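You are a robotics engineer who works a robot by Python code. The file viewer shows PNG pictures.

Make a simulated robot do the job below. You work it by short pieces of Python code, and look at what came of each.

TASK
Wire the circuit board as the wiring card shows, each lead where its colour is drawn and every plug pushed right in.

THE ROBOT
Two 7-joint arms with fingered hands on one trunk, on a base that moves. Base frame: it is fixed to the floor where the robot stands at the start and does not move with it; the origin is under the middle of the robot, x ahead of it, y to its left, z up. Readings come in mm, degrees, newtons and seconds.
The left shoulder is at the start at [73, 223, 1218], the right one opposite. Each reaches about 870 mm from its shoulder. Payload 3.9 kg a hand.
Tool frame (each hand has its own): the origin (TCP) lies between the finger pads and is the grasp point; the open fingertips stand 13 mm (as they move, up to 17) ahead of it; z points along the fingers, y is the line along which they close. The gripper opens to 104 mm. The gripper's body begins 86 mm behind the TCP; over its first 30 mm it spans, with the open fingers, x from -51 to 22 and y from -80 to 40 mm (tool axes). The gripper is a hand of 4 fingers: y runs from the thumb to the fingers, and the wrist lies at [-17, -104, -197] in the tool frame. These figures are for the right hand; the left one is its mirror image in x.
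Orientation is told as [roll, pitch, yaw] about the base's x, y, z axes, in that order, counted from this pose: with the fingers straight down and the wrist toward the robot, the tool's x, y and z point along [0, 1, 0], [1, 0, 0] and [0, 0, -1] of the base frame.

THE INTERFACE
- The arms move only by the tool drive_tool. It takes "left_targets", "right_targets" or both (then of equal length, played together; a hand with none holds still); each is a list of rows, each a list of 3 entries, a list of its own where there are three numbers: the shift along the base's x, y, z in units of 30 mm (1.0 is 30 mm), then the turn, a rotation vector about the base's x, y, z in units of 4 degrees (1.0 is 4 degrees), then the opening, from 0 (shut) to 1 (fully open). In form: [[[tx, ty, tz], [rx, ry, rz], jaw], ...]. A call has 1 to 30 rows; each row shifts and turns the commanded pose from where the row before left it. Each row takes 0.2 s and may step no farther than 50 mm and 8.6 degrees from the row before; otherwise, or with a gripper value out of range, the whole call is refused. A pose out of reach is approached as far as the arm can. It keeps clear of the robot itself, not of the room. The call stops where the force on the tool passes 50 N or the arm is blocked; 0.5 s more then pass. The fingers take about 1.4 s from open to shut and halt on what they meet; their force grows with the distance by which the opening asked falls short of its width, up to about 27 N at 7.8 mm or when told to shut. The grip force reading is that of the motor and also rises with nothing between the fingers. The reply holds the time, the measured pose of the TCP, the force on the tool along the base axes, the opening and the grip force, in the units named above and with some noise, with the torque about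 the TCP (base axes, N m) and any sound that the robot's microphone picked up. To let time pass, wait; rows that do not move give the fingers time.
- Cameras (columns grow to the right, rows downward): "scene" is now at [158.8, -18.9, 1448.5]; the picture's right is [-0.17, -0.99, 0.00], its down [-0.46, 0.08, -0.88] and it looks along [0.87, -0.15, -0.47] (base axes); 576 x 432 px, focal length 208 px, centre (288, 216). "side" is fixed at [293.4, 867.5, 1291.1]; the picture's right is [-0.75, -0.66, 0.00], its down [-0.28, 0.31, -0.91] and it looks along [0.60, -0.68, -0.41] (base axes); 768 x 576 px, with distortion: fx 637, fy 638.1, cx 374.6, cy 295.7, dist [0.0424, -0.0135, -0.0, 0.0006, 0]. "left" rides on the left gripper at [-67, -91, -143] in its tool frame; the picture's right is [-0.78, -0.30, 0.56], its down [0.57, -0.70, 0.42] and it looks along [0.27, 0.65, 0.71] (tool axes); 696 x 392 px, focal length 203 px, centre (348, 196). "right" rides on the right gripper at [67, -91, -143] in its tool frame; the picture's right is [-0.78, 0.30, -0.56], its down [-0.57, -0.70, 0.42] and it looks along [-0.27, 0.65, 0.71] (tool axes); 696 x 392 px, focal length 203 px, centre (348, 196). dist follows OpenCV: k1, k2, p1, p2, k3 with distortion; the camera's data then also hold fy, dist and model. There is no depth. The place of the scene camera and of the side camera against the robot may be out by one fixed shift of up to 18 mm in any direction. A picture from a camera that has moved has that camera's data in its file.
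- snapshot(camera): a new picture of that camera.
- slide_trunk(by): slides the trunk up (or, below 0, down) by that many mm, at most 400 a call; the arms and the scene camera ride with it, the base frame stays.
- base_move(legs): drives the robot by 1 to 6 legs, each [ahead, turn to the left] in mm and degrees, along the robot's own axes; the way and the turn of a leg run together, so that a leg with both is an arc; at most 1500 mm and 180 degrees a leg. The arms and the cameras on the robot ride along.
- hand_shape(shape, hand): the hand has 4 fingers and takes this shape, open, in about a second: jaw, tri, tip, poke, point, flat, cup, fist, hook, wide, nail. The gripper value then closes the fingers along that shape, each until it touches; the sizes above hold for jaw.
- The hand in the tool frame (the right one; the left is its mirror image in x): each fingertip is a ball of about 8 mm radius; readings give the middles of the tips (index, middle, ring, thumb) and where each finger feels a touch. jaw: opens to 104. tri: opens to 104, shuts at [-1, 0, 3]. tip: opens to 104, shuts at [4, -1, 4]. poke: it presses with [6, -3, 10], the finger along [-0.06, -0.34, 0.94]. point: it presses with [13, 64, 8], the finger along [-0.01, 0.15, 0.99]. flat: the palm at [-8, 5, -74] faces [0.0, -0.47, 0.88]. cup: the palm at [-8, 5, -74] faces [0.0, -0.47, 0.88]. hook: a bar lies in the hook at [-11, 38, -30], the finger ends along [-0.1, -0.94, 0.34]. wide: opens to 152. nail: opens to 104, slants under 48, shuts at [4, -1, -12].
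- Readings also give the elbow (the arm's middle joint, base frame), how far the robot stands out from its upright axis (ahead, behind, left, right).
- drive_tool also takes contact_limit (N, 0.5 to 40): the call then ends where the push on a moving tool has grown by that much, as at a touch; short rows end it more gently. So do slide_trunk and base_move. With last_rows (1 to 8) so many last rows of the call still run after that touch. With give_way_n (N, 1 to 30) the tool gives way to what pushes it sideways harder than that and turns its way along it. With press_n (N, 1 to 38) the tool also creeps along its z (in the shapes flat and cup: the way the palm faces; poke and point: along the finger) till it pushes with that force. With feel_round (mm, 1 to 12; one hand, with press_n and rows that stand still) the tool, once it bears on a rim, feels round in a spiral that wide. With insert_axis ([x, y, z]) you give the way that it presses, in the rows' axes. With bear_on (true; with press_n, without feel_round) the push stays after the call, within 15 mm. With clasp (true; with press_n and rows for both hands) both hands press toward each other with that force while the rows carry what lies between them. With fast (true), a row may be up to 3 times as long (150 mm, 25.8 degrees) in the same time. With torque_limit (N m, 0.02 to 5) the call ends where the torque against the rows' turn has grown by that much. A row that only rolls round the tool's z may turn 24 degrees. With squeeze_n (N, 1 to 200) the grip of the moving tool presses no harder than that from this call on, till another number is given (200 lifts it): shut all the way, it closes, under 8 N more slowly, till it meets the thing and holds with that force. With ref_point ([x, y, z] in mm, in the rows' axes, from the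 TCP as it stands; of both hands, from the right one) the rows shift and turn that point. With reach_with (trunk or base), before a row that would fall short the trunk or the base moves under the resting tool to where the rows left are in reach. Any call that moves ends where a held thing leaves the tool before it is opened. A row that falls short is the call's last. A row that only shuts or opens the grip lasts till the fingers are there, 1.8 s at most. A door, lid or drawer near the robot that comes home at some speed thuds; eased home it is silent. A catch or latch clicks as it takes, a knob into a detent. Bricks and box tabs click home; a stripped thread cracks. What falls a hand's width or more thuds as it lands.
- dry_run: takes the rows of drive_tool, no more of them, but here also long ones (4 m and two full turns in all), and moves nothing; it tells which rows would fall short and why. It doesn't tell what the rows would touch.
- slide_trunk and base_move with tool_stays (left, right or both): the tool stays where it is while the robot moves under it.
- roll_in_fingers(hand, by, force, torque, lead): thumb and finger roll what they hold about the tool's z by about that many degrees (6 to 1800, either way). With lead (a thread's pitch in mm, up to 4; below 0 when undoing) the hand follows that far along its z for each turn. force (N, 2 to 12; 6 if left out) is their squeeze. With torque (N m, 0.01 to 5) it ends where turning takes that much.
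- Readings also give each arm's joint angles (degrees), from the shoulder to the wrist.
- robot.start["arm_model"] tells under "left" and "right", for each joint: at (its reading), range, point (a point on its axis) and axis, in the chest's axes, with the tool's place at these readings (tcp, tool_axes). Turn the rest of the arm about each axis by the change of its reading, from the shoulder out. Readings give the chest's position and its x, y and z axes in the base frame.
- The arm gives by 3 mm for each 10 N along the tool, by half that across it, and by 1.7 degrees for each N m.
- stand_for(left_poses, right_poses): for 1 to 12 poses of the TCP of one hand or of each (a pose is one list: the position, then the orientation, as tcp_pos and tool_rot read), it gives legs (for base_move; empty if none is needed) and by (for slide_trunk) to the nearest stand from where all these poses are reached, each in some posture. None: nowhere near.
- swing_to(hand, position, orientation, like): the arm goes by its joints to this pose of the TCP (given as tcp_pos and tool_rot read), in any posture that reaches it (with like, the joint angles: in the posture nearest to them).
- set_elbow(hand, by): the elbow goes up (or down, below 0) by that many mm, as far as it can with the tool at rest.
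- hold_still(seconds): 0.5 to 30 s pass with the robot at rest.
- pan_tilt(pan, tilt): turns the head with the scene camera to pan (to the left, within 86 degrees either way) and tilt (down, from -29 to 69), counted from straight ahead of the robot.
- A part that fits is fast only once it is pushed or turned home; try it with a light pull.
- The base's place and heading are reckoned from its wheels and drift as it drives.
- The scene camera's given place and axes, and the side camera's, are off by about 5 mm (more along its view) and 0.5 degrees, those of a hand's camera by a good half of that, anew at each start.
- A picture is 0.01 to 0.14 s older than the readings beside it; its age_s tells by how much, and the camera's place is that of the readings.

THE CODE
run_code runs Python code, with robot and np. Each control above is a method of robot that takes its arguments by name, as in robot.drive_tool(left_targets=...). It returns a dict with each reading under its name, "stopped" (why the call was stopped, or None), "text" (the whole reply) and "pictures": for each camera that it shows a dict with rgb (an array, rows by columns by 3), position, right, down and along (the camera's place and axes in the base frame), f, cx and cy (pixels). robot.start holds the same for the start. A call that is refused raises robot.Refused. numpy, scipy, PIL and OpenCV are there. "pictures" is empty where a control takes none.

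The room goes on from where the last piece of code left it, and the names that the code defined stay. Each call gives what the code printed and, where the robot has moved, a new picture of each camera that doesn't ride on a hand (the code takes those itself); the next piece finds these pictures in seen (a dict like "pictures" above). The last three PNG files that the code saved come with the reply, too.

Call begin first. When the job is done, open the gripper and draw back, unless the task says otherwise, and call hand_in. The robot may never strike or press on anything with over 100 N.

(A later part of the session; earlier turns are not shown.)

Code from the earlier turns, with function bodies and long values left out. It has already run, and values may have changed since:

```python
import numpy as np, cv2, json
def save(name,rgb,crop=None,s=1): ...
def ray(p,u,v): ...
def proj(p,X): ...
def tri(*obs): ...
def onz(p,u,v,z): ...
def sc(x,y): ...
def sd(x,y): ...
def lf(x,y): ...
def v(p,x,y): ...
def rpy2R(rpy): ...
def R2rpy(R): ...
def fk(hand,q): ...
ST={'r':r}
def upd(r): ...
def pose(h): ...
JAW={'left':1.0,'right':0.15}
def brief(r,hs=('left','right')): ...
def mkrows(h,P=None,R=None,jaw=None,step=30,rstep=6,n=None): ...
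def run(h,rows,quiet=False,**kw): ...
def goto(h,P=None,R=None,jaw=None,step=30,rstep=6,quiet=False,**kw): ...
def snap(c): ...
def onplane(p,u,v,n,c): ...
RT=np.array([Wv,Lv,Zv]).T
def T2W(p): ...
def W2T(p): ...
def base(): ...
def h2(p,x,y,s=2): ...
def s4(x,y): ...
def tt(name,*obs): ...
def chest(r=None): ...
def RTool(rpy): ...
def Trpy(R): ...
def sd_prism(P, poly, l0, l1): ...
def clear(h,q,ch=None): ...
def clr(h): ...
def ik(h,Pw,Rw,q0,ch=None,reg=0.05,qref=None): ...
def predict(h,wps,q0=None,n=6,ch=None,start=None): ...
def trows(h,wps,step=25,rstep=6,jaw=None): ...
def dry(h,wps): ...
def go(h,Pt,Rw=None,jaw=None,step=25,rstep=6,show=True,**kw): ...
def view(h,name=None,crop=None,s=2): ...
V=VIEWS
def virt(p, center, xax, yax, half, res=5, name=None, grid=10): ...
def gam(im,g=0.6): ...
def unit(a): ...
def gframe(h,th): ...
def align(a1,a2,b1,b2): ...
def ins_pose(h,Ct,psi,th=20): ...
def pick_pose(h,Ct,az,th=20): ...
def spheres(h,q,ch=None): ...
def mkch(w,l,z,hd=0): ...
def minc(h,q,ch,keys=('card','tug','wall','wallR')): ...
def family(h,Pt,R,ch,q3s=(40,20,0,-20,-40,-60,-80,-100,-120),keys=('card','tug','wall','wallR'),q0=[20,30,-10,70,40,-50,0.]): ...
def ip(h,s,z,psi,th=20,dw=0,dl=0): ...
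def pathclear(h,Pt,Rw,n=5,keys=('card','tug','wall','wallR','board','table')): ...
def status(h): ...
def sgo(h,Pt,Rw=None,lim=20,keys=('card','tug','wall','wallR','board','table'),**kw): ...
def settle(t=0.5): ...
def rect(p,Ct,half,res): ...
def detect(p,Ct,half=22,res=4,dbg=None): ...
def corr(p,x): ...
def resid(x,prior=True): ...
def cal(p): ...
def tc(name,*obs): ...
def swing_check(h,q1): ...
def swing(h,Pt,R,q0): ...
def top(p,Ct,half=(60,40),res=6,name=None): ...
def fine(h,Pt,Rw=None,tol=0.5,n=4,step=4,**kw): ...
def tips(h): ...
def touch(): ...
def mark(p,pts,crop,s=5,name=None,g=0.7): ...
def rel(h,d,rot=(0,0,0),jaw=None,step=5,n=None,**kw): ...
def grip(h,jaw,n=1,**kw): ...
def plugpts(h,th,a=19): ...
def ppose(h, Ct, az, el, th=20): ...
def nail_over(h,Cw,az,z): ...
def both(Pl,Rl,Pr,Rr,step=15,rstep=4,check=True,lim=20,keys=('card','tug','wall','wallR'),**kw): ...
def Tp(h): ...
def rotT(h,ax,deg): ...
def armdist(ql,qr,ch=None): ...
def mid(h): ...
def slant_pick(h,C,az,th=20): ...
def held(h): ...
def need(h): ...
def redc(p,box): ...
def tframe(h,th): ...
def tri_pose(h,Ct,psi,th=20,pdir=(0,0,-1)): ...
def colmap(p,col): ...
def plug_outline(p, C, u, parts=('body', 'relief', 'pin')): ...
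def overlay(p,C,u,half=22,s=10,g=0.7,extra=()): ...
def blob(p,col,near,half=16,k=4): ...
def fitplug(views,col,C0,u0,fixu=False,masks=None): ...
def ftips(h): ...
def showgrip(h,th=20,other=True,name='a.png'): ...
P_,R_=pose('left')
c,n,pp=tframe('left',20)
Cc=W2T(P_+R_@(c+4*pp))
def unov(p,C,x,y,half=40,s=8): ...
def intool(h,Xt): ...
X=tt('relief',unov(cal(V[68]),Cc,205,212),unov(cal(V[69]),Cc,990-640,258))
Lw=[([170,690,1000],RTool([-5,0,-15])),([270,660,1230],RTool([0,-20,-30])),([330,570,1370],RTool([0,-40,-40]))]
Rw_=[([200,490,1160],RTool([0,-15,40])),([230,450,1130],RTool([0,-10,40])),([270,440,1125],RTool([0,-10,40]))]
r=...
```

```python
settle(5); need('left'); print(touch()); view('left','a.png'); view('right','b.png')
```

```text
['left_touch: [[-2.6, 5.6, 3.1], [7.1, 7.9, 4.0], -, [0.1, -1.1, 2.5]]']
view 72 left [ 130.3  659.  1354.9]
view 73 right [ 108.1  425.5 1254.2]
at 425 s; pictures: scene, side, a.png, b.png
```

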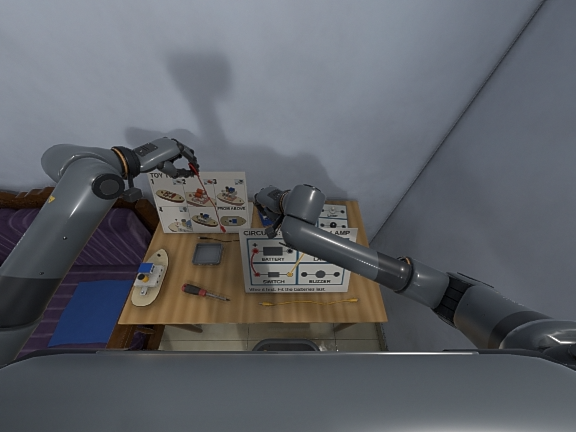

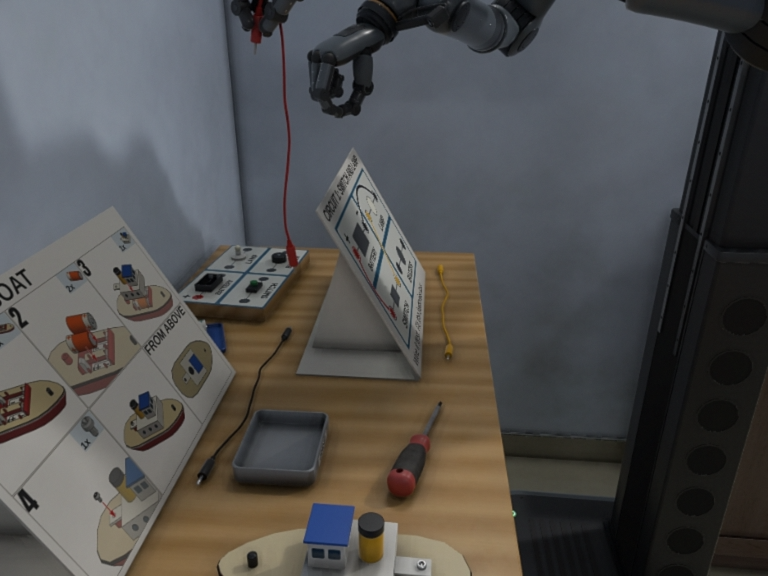

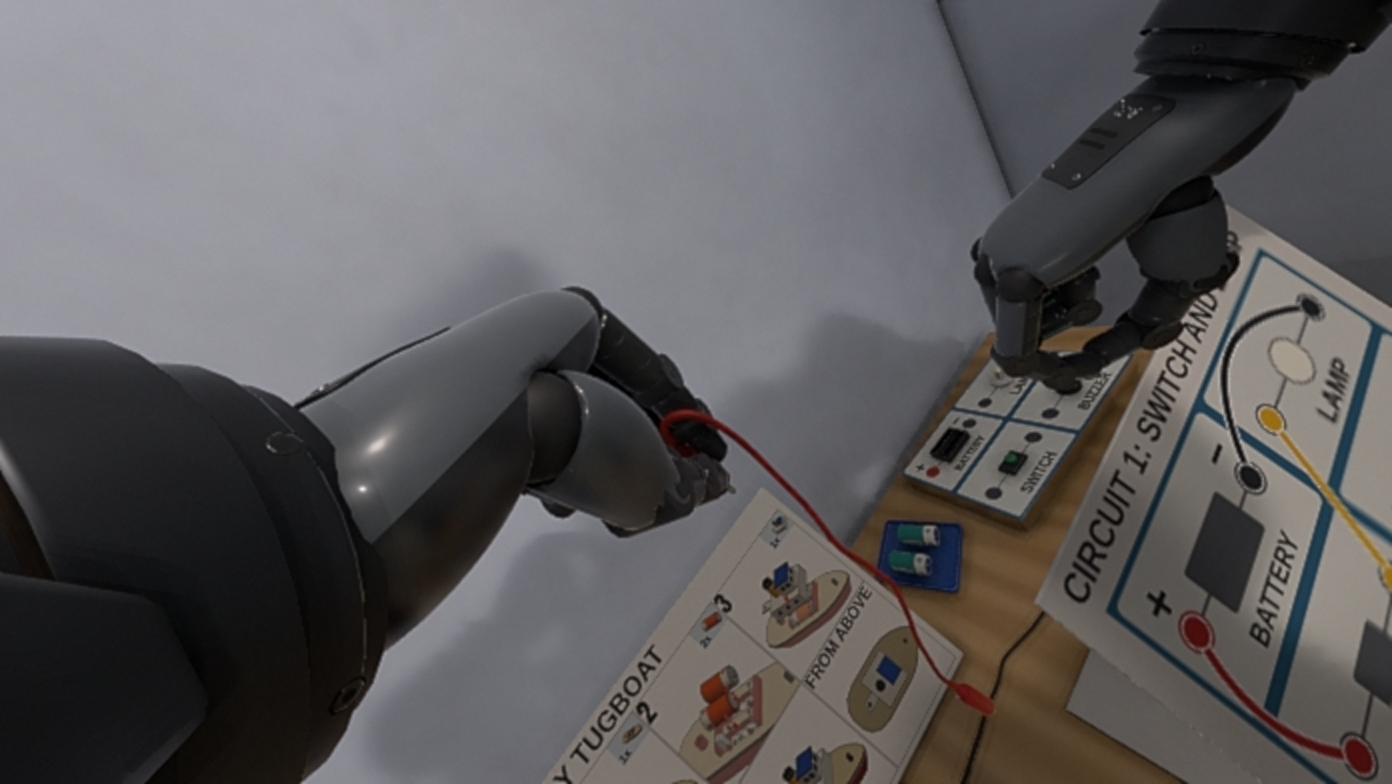

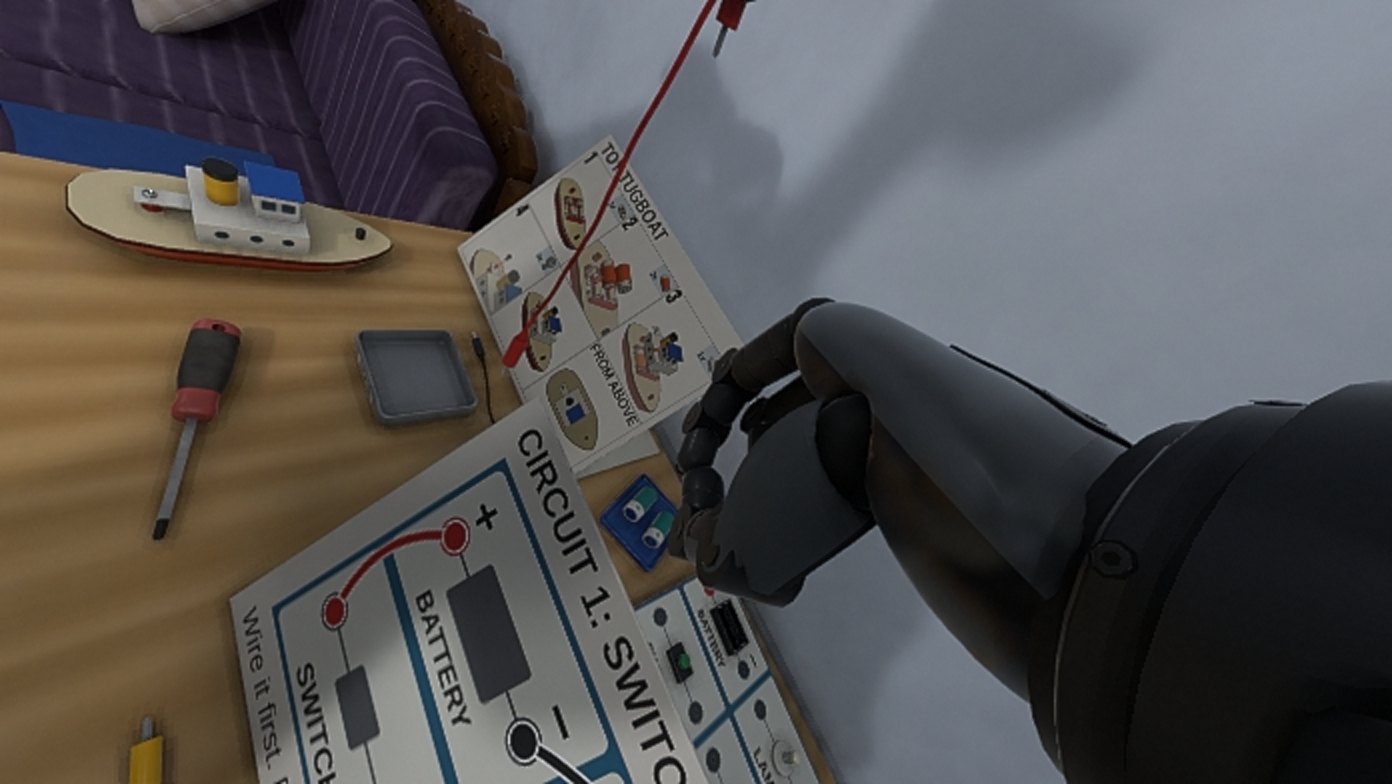

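```python
sgo('right',*tri_pose('right',[250,330,1110],40))
r=upd(robot.hand_shape(shape='tri',hand='right')); JAW['right']=1; r=grip('right',0.38)
sgo('left',[300,620,1380],RTool([0,-30,-35]),step=8,rstep=3); sgo('left',[330,500,1390],RTool([0,-35,-40]),step=8,rstep=3); need('left')
settle(4); print(touch()); view('left','a.png'); view('right','b.png')
```

```text
right T [ 248.4  326.7 1112.1] [20.3 -0.2 40.2] clear (99, 'card', 'thumb') q [ 24  48 -43 114  61 -53  17] F [0.2 1.1 0.7] w 0.2 g 5.1
left T [ 300.2  621.1 1378.7] [ -0.1 -29.9 -35. ] clear (276, 'wall', 'ring') q [  6  54   9 132  68 -57   2] F [-0.   0.6  0.5] w 1.1 g 13.3
left T [ 329.9  498.7 1390.9] [  0.3 -35.1 -39.9] clear (247, 'wall', 'ring') q [ 21  46 -12 130  51 -53  12] F [-0.5  0.3 -0.7] w 1.1 g 13.1
['left_touch: [[-3.6, 4.9, 4.1], [7.2, 8.3, 3.7], -, [0.6, 0.3, 3.3]]']
view 74 left [ 167.1  548.9 1455.1]
view 75 right [ 171.3  277.5 1269.1]
at 441 s; pictures: scene, side, a.png, b.png
```

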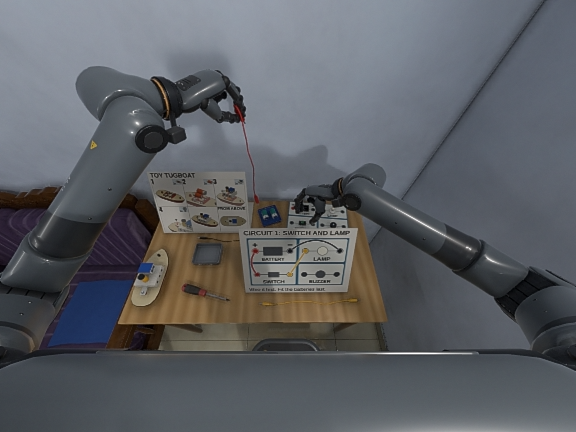

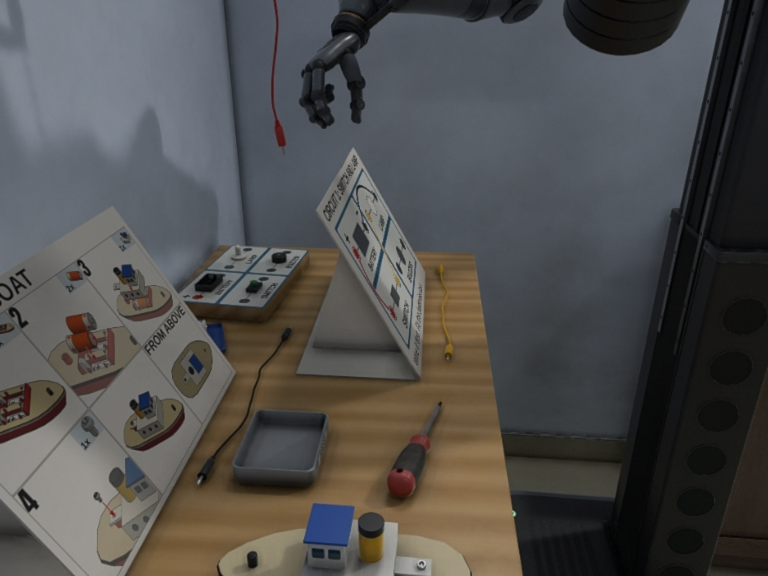

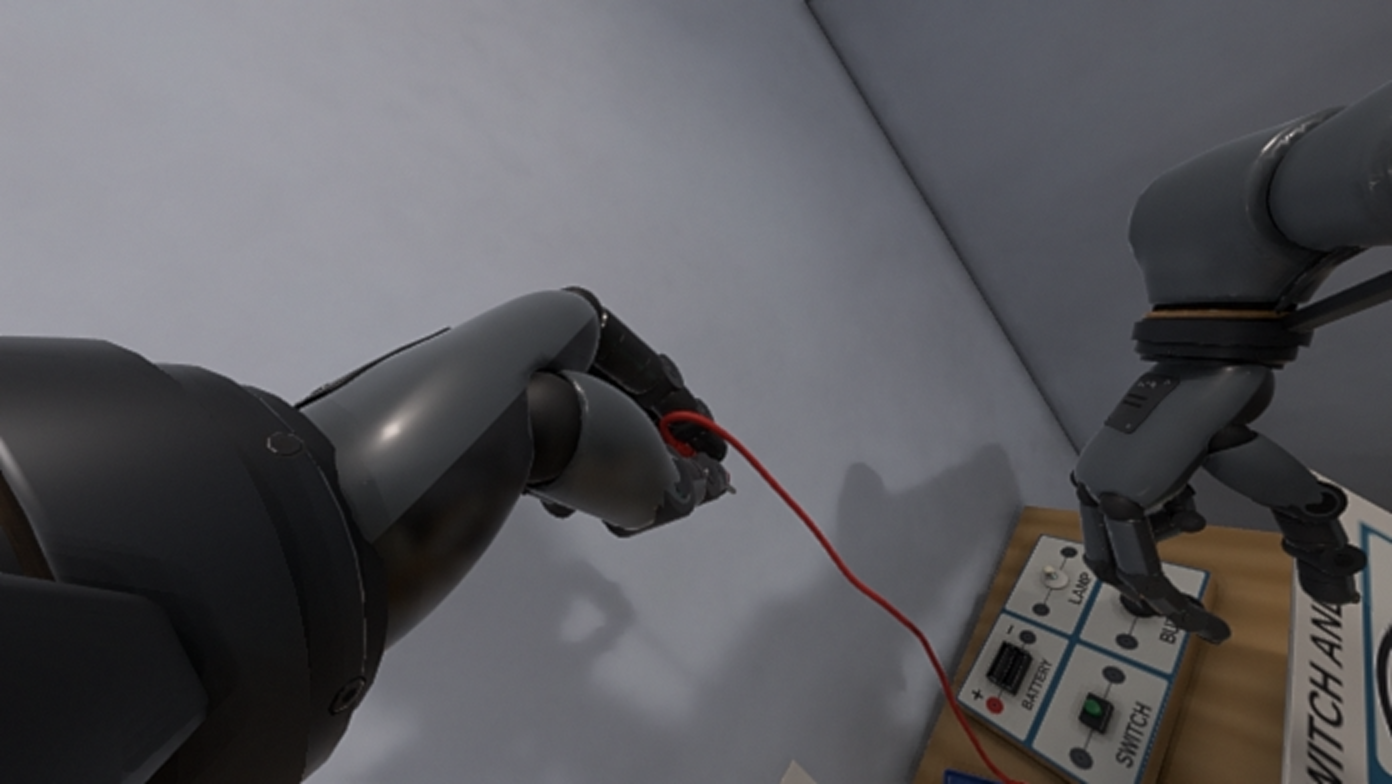

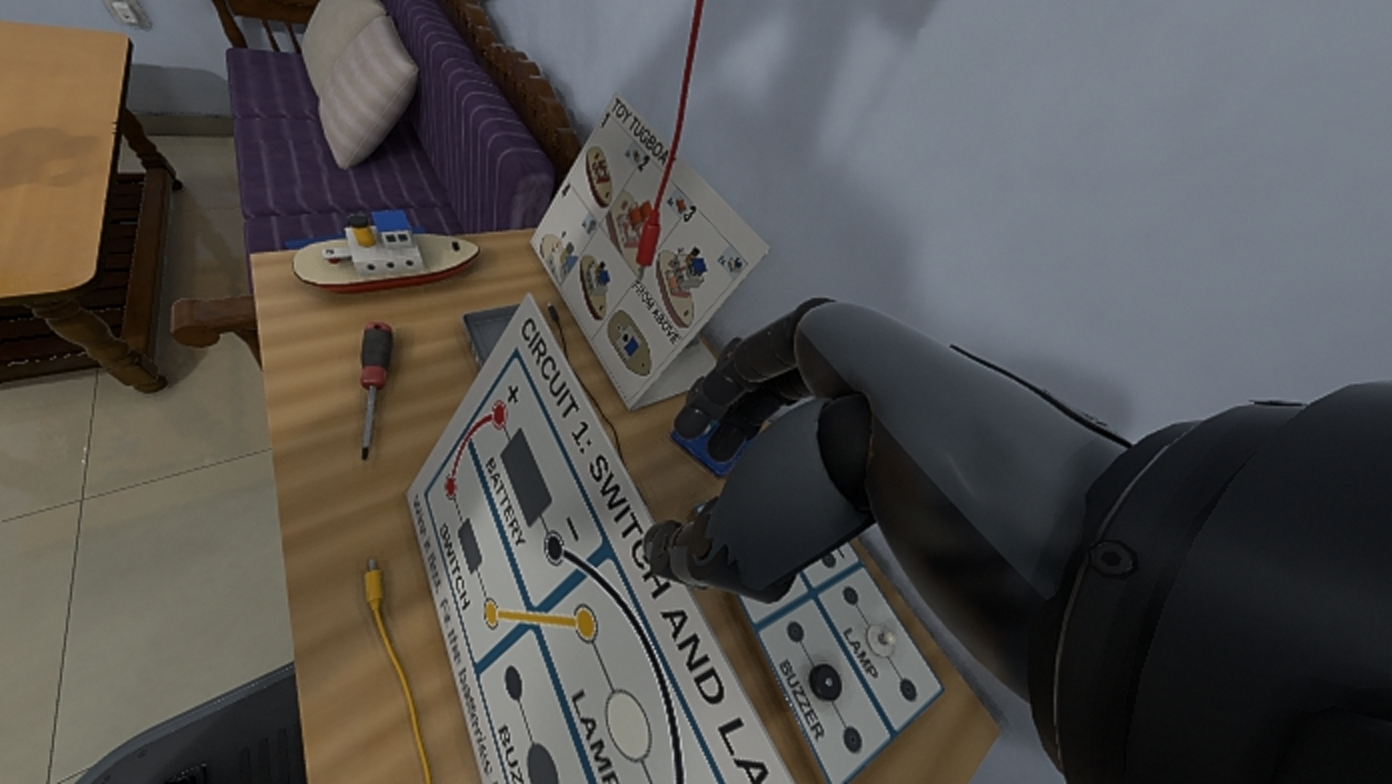

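```python
def sidecal(p=None):
    p=dict(p or snap('side')); p['position']=p['position']+p['right']*12.4+p['down']*10.8; p['hand']='side'; return p
C0=tt('c',h2(cal(V[75]),649,244),(sidecal(),280,135))
ids=[75]
sgo('right',*tri_pose('right',C0+[60,-70,0],-10)); settle(); view('right'); ids.append(len(V)-1)
sgo('right',*tri_pose('right',C0+[25,-45,4],30)); settle(); view('right'); ids.append(len(V)-1)
vs=[cal(V[i]) for i in ids]
C,u=fitplug(vs,'red',C0,[-0.1,0,-1]); C,u=fitplug(vs,'red',C,u); print(C,u)
save('a.png',np.hstack([overlay(p,C,u,30,7,extra=[C-u*t for t in (40,60,80,100)]) for p in vs]+[overlay(sidecal(),C,u,30,7)]))
```

```text
c [ 311.7  484.1 1112.7] [0.2, 0.2]
right T [ 368.1  412.7 1119.7] [ 19.7   0.  -10.2] clear (134, 'card', 'thumb') q [ 32  16 -46  90   6 -67  74] F [-0.3 -0.6  0.3] w 38.5 g 0.0
view 76 right [ 282.4  443.6 1274.7]
right T [ 337.9  440.2 1118.8] [20.   0.  30.3] clear (120, 'card', 'thumb') q [ 39  25 -49  91  46 -55  32] F [ 0.1  0.1 -0.1] w 38.5 g 0.1
view 77 right [ 253.2  406.4 1274.8]
[ 311.67  487.6  1110.2 ] [-0.087 -0.071 -0.994]
at 446 s; pictures: scene, side, a.png
```

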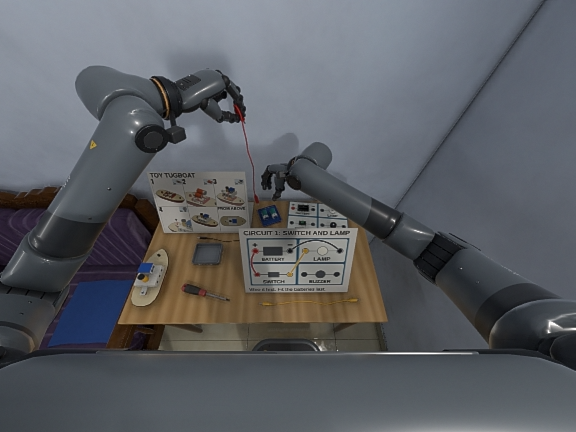

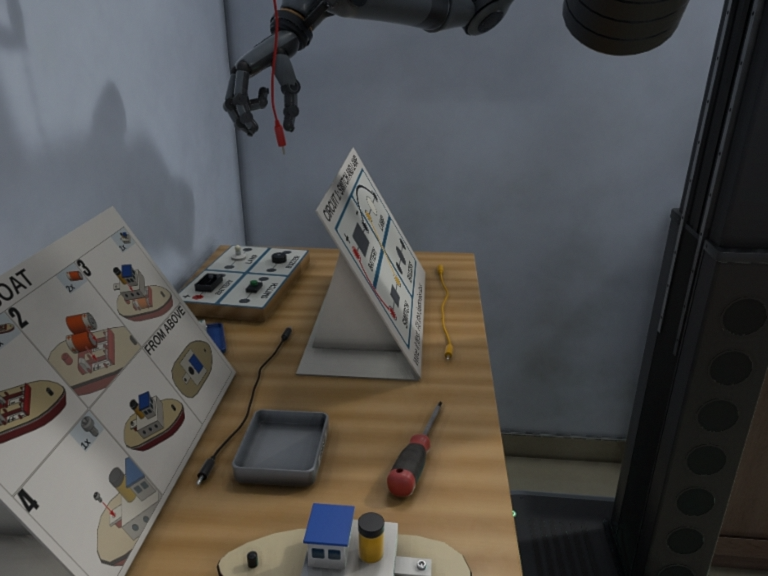

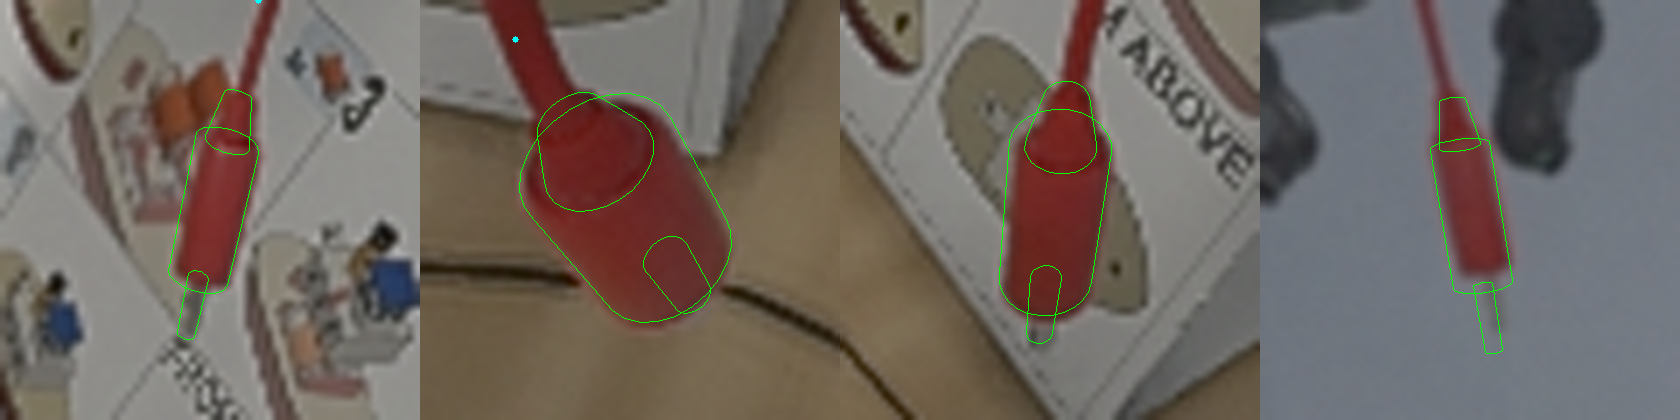

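```python
def take_hanging(h,C,u,psi,th=19):
    G=C-4*u; a=np.radians(psi); m=1 if h=='right' else -1
    back=-m*np.array([-np.sin(a),np.cos(a),0])*45
    sgo(h,*tri_pose(h,G+back,psi,th,u),step=10)
    Pt,R=tri_pose(h,G,psi,th,u); go(h,Pt,R,step=5,show=False); fine(h,Pt,R,tol=0.7,n=2); settle(); status(h)
    return showgrip(h,th,other=False,name=None)[0]
a=take_hanging('right',C,u,30)
p=cal(V[-1]); print('seen',blob(V[-1],'red',proj(p,T2W(C)),k=8),'expected',proj(p,T2W(C)))
save('a.png',a)
```

```text
right T [ 333.2  448.2 1118.3] [18.   6.2 29.6] clear (121, 'card', 'thumb') q [ 43  23 -50  88  46 -62  34] F [ 0.  -0.3  0.5] w 38.5 g 0.2
right T [ 311.9  486.5 1117.7] [17.9  6.7 29.9] clear (113, 'card', 'thumb') q [ 43  19 -53  88  42 -63  39] F [ 0.2  0.1 -0. ] w 38.5 g 0.1
view 78 right [ 238.7  468.  1282.2]
seen [344.01897964 239.96253873] expected [344.64160454 240.34369369]
at 450 s; pictures: scene, side, a.png
```

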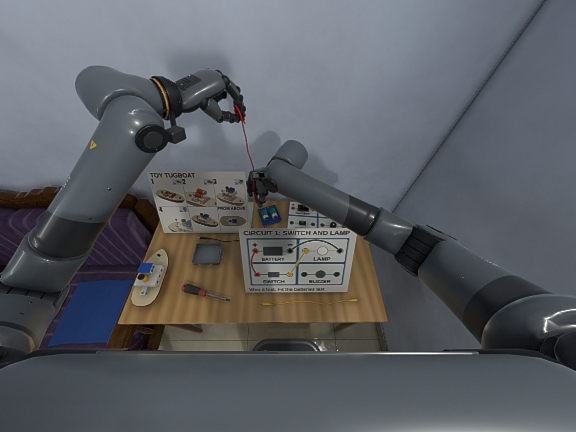

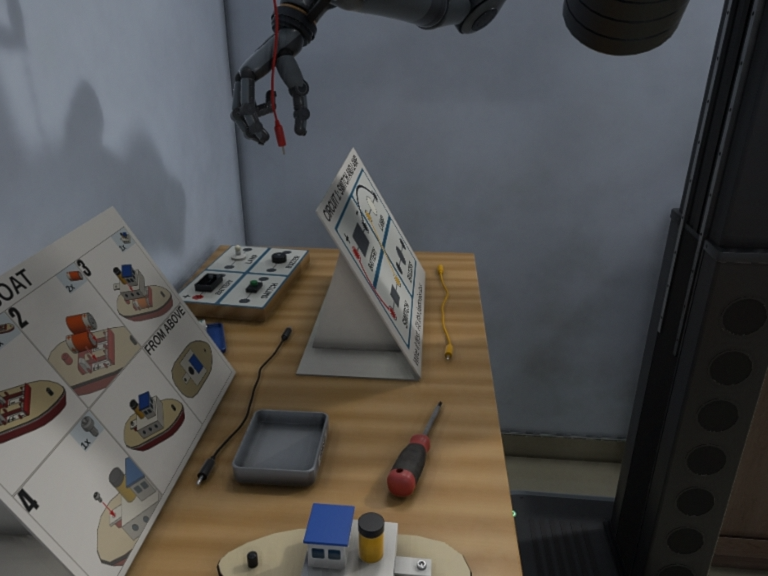

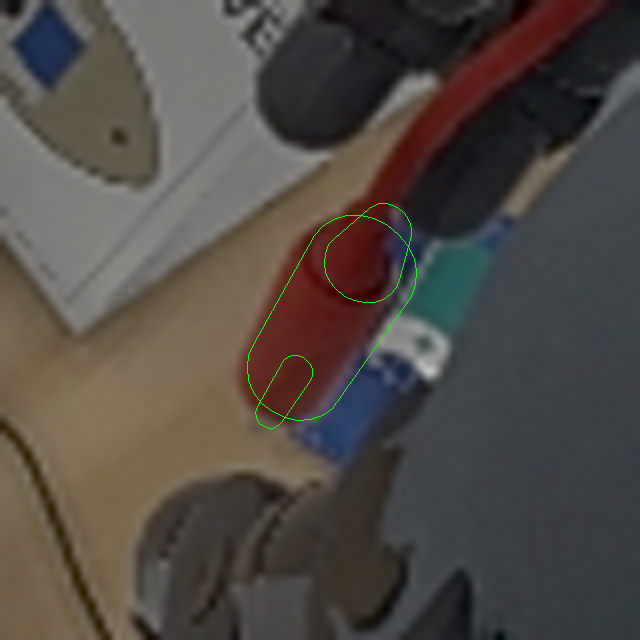

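```python
def reltool(h,d,**kw): return rel(h,RT.T@pose(h)[1]@np.array(d,float),**kw)
r=reltool('right',[1.6,0,0],n=2); settle(); a=showgrip('right',19,False,None)[0]
r=grip('right',0,squeeze_n=6); print(r['right_finger_force'],touch(),ftips('right')); b=showgrip('right',19,False,None)[0]
for sq in (9,12):
    r=grip('right',0,n=4,squeeze_n=sq); print(sq,r['right_width'],r['right_finger_force'],touch(),ftips('right'))
c_=showgrip('right',19,False,None)[0]; save('a.png',np.hstack([a,b,c_]))
save('b.png',gam(snap('side')['rgb']),(220,80,320,170),9)
```

```text
view 79 right [ 238.2  469.5 1284.9]
4.8 ['left_touch: [[-3.0, 6.0, 4.0], [8.1, 7.7, 3.8], -, [-0.2, 0.5, 3.7]]', 'right_touch: [[2.0, 3.7, 2.1], [-8.4, 4.7, 5.4], -, [-1.7, -4.9, 3.2]]'] [[6.7, 6.7, 4.3], [-10.7, 11.3, 3.9], [-29.7, -7.0, -53.3], [-0.8, -13.0, 4.2]]
view 80 right [ 238.2  469.5 1284.8]
9 2.3 8.2 ['left_touch: [[-3.1, 5.5, 4.1], [6.8, 7.8, 3.9], -, [0.1, 0.1, 3.2]]', 'right_touch: [[1.7, 4.0, 1.8], [-7.6, 5.9, 4.7], -, [-2.9, -2.9, 3.6]]'] [[6.9, 7.1, 2.7], [-10.7, 11.3, 3.9], [-30.0, -6.3, -63.1], [0.4, -8.5, 2.7]]
12 3.4 11.9 ['left_touch: [[-2.5, 6.0, 3.7], [7.0, 7.6, 4.1], -, [0.3, 0.2, 3.4]]', 'right_touch: [[2.3, 4.8, 1.7], [-8.7, 6.8, 4.2], -, [-3.1, -3.4, 2.2]]'] [[6.9, 7.1, 2.7], [-10.7, 11.3, 3.9], [-30.3, -4.6, -63.9], [1.0, -8.2, 2.0]]
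view 81 right [ 238.2  469.5 1284.8]
at 455 s; pictures: scene, side, a.png, b.png
```

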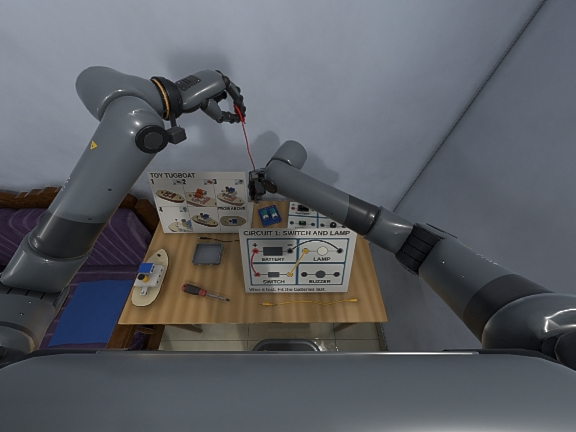

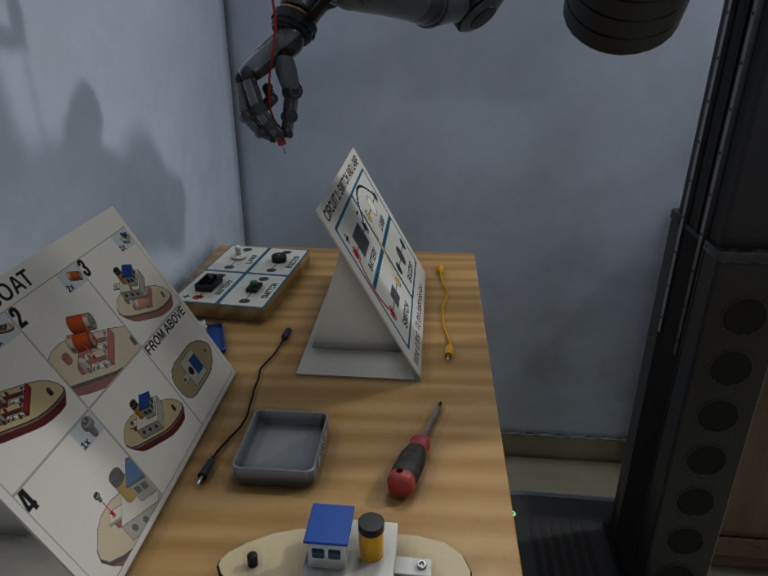

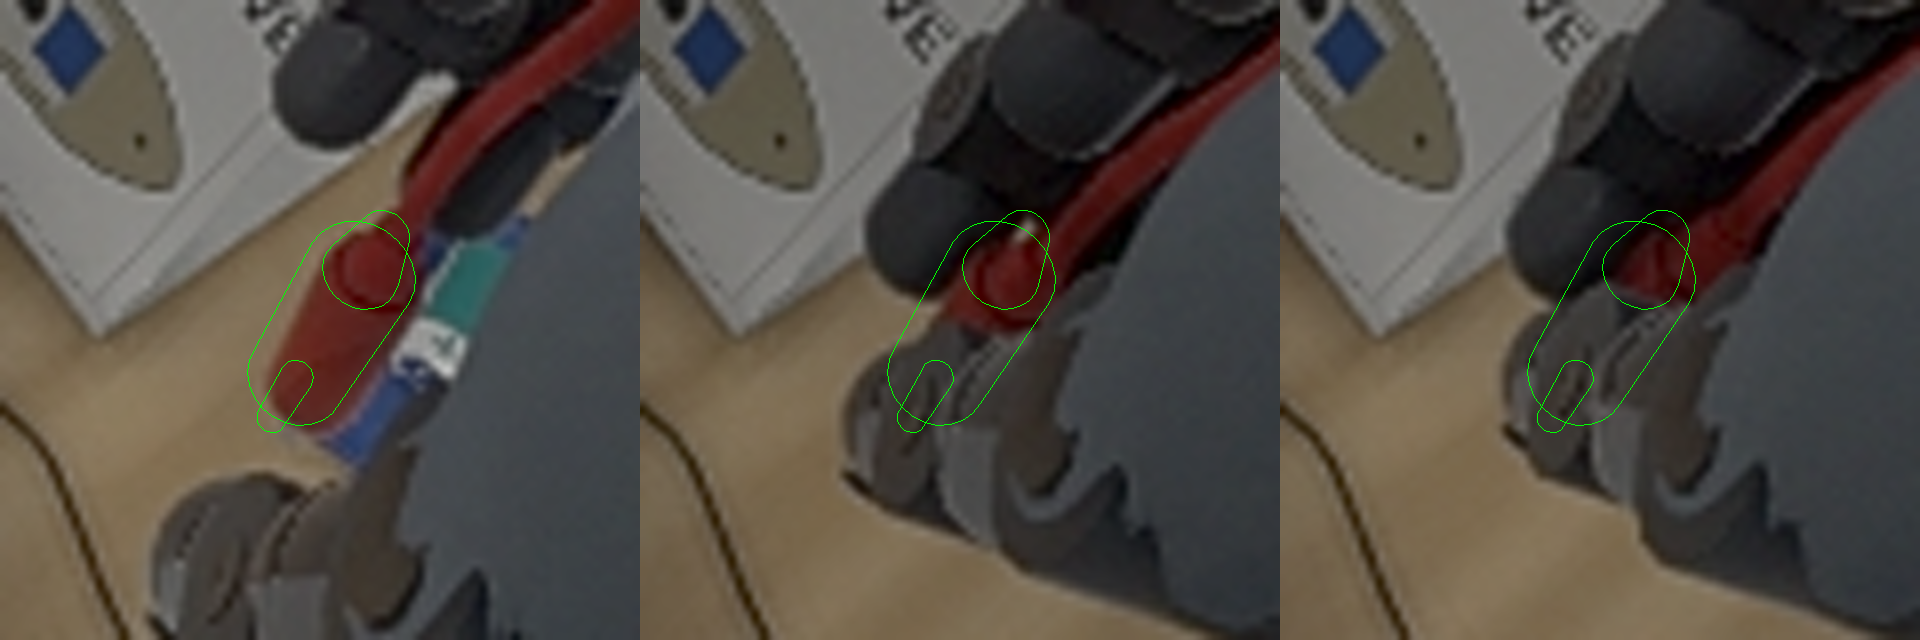

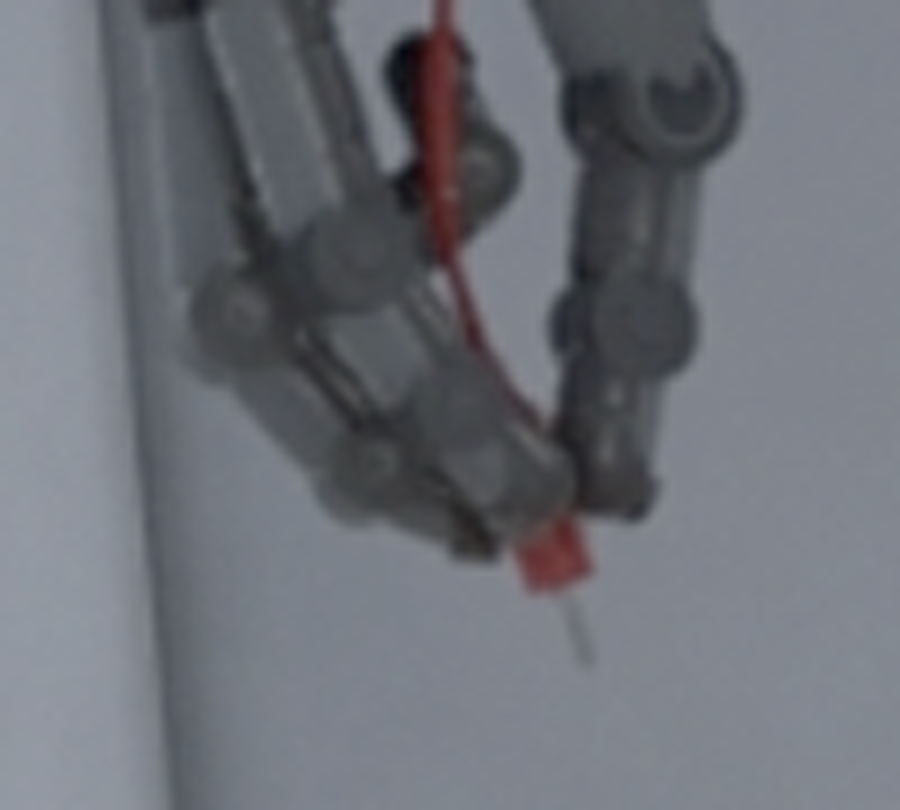

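```python
def needb():
    need('left'); need('right')
r=both(*tri_pose('left',[330,570,1300],-35,10),*tri_pose('right',[320,400,1150],40,15)); needb()
r=both(*tri_pose('left',[330,510,1200],-30,10),*tri_pose('right',[330,310,1190],45,15)); needb(); print(touch())
for h in ('left','right'):
    dz=1440-ST['r'][h+'_elbow'][2]; print(h,dz)
    r=upd(robot.set_elbow(hand=h,by=float(dz))); status(h); needb()
c,C=chest(); ch=(c+C[:,0]*215,C)
for h in ('left','right'): print(clear(h,ST['r'][h+'_joint angles'],ch))
print(armdist(r['left_joint angles'],r['right_joint angles']))
view('left','a.png'); view('right','b.png')
```

```text
left T [ 329.3  568.9 1303.2] [-10.1   0.  -35. ] clear (219, 'wall', 'ring') q [ 34  54 -17 112  73 -79  12] F [ 0.4 -0.4 -0.3] w 1.1 g 12.6
right T [ 320.1  398.9 1154.5] [14.8  0.  40. ] clear (148, 'card', 'thumb') q [ 40  34 -47 101  54 -60  22] F [0.3 0.5 0.4] w 2.5 g 11.8
left T [ 329.7  512.2 1205.9] [-10.2   0.2 -30.1] clear (199, 'card', 'thumb') q [ 29  46 -30 112  54 -69  21] F [0.3 0.  0.1] w 1.3 g 13.6
right T [ 326.8  307.6 1193.2] [15.  -0.1 44.9] clear (181, 'wallR', 'upper') q [ 38  45 -38 104  71 -64   7] F [1.7 0.1 0.3] w 2.5 g 4.9
['left_touch: [[-2.3, 5.7, 3.8], [7.9, 7.8, 4.7], -, [0.1, 0.5, 2.8]]', 'right_touch: [-, [-7.5, 8.3, 3.9], -, [-1.8, -1.5, 2.7]]']
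left 131.5
left T [ 329.9  512.7 1205.6] [-10.2   0.3 -30.1] clear (199, 'card', 'thumb') q [ 52  69 -62 114  67 -45  35] F [ 0.7 -0.  -0.3] w 1.3 g 13.0
right 108.70000000000005
right T [ 326.5  308.2 1193.7] [14.9 -0.1 44.8] clear (150, 'wallR', 'upper') q [ 59  61 -66 105  87 -44  12] F [ 0.1 -0.5 -0.2] w 2.7 g 4.9
{'card': (325, 'thumb'), 'cardbase': (508, 'thumb'), 'tug': (194, 'thumb'), 'table': (456, 'thumb'), 'board': (447, 'thumb'), 'wall': (5, 'ring'), 'wallR': (720, 'index'), 'sideb': (879, 'upper'), 'fan': (739, 'upper'), 'leg': (802, 'thumb')}
{'card': (320, 'thumb'), 'cardbase': (498, 'thumb'), 'tug': (296, 'index'), 'table': (444, 'thumb'), 'board': (413, 'thumb'), 'wall': (-9, 'housing'), 'wallR': (149, 'upper'), 'sideb': (790, 'upper'), 'fan': (531, 'upper'), 'leg': (691, 'thumb')}
(137, 'index', 'index')
view 82 left [ 229.6  522.3 1358.1]
view 83 right [ 243.8  264.1 1349.5]
at 462 s; pictures: scene, side, a.png, b.png
```

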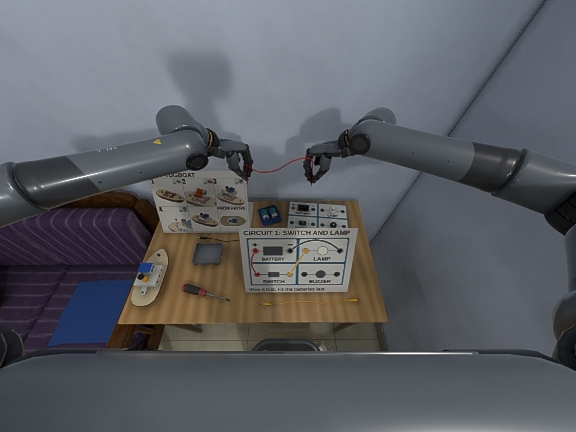

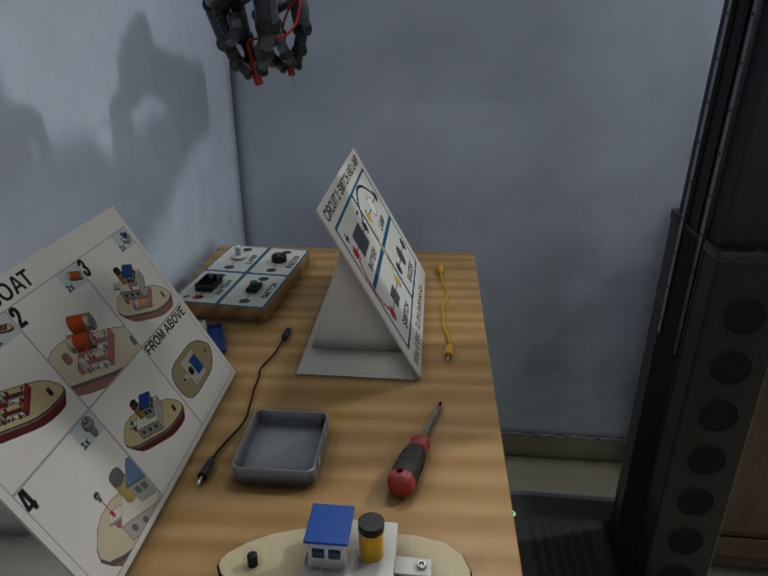

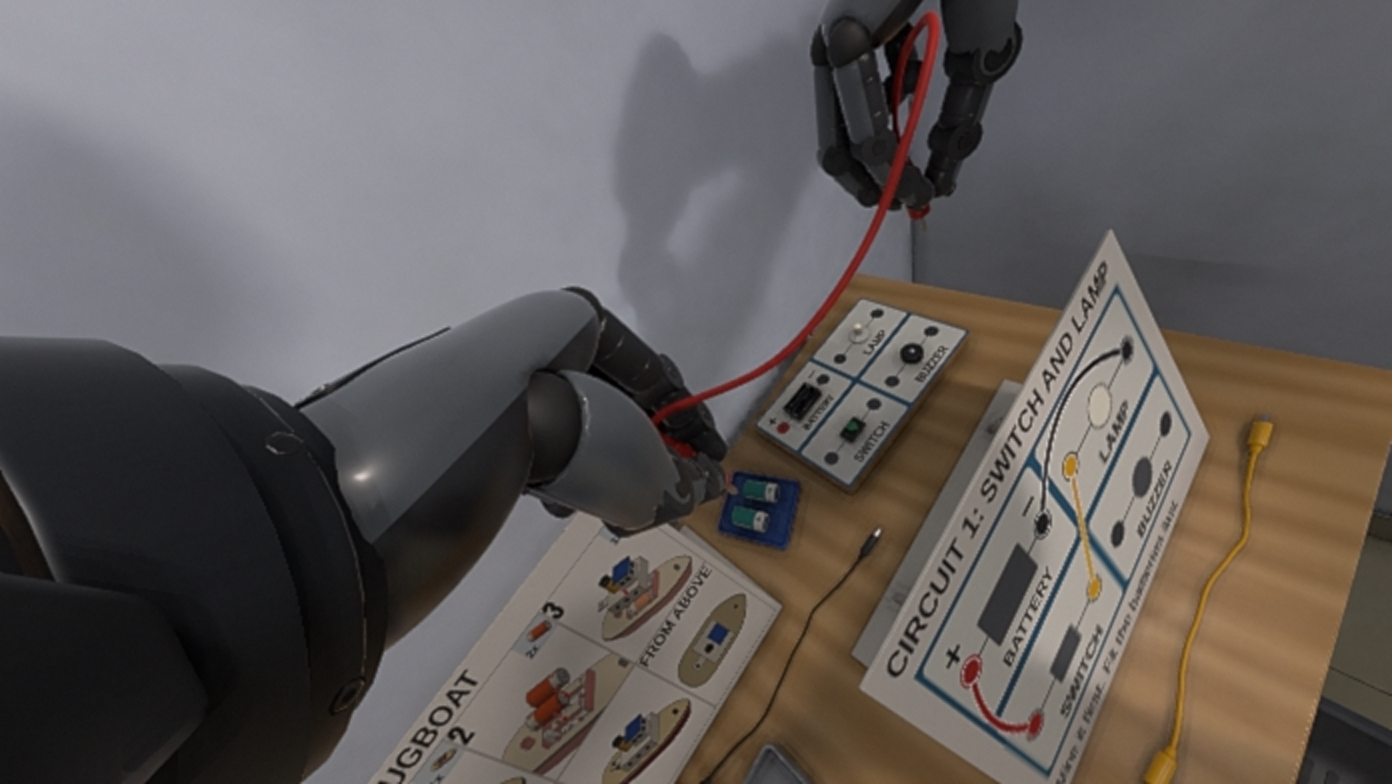

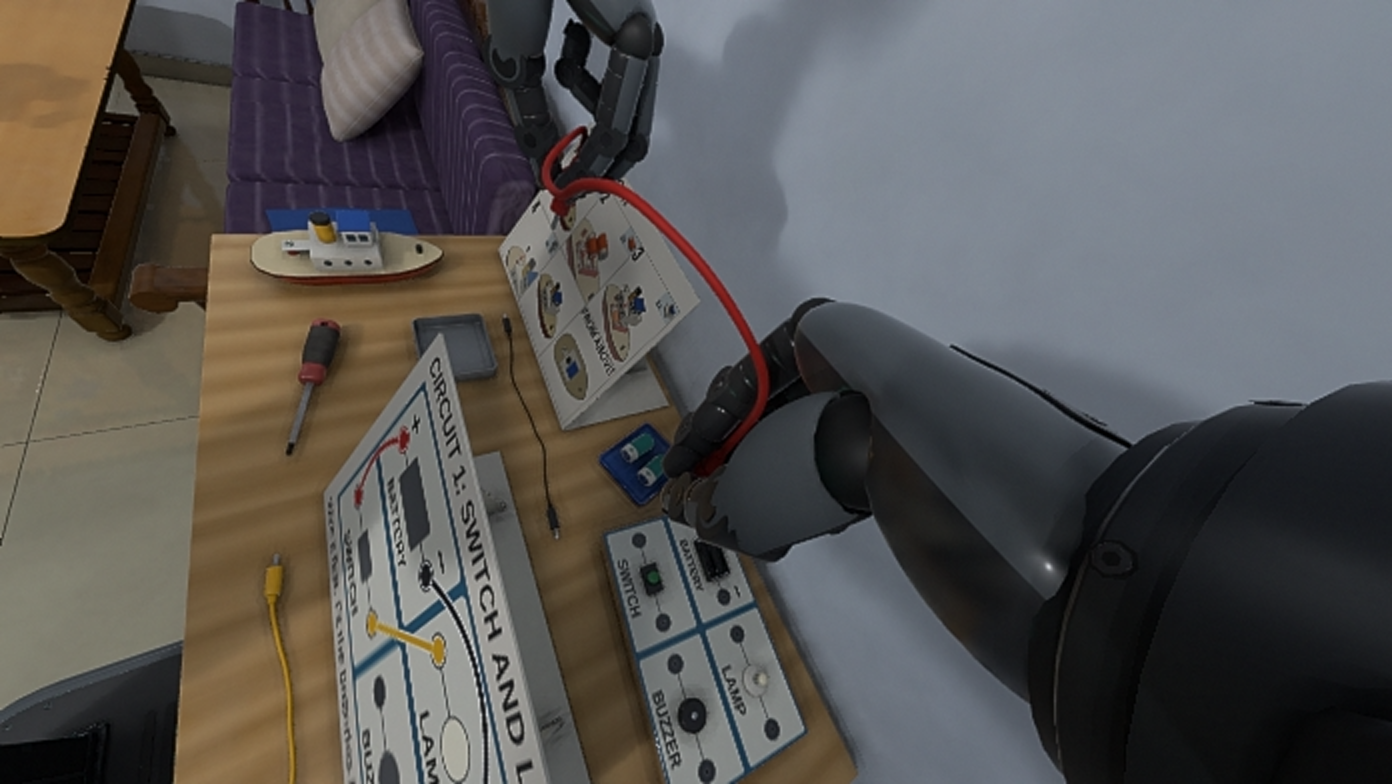

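```python
print(touch(),ftips('right'))
for sq in (8,11):
    r=grip('right',0,n=5,squeeze_n=sq); print(sq,r['right_width'],r['right_finger_force'],touch(),ftips('right'))
a=showgrip('right',15,True,'a.png')
```

```text
['left_touch: [[-2.9, 5.8, 3.9], [6.7, 7.8, 4.4], -, [-1.0, -0.6, 3.0]]', 'right_touch: [-, [-7.8, 8.4, 3.8], -, [-1.5, -2.1, 3.1]]'] [[6.9, 4.9, 2.2], [-10.9, 12.4, 4.6], [-30.3, -4.6, -63.9], [-0.5, -7.7, 1.6]]
8 1.1 3.7 ['left_touch: [[-3.1, 6.9, 3.4], [7.0, 8.2, 4.2], -, [0.5, 0.1, 3.1]]', 'right_touch: [-, [-8.4, 7.8, 4.9], -, [-2.7, -0.9, 2.7]]'] [[6.4, 6.4, 4.2], [-11.0, 13.4, 5.1], [-30.9, -4.6, -61.0], [0.2, -9.0, 3.0]]
11 2.9 5.5 ['left_touch: [[-3.3, 6.2, 4.0], [6.2, 8.8, 3.7], -, [0.1, -0.2, 2.8]]', 'right_touch: [-, [-8.1, 8.5, 3.4], -, [-3.2, -2.2, 3.9]]'] [[7.2, 5.0, 2.3], [-11.0, 13.4, 5.1], [-30.0, -5.1, -61.7], [0.1, -7.1, 1.8]]
view 84 right [ 243.9  264.  1349.5]
view 85 left [ 229.5  522.1 1358. ]
at 465 s; pictures: scene, side, a.png
```

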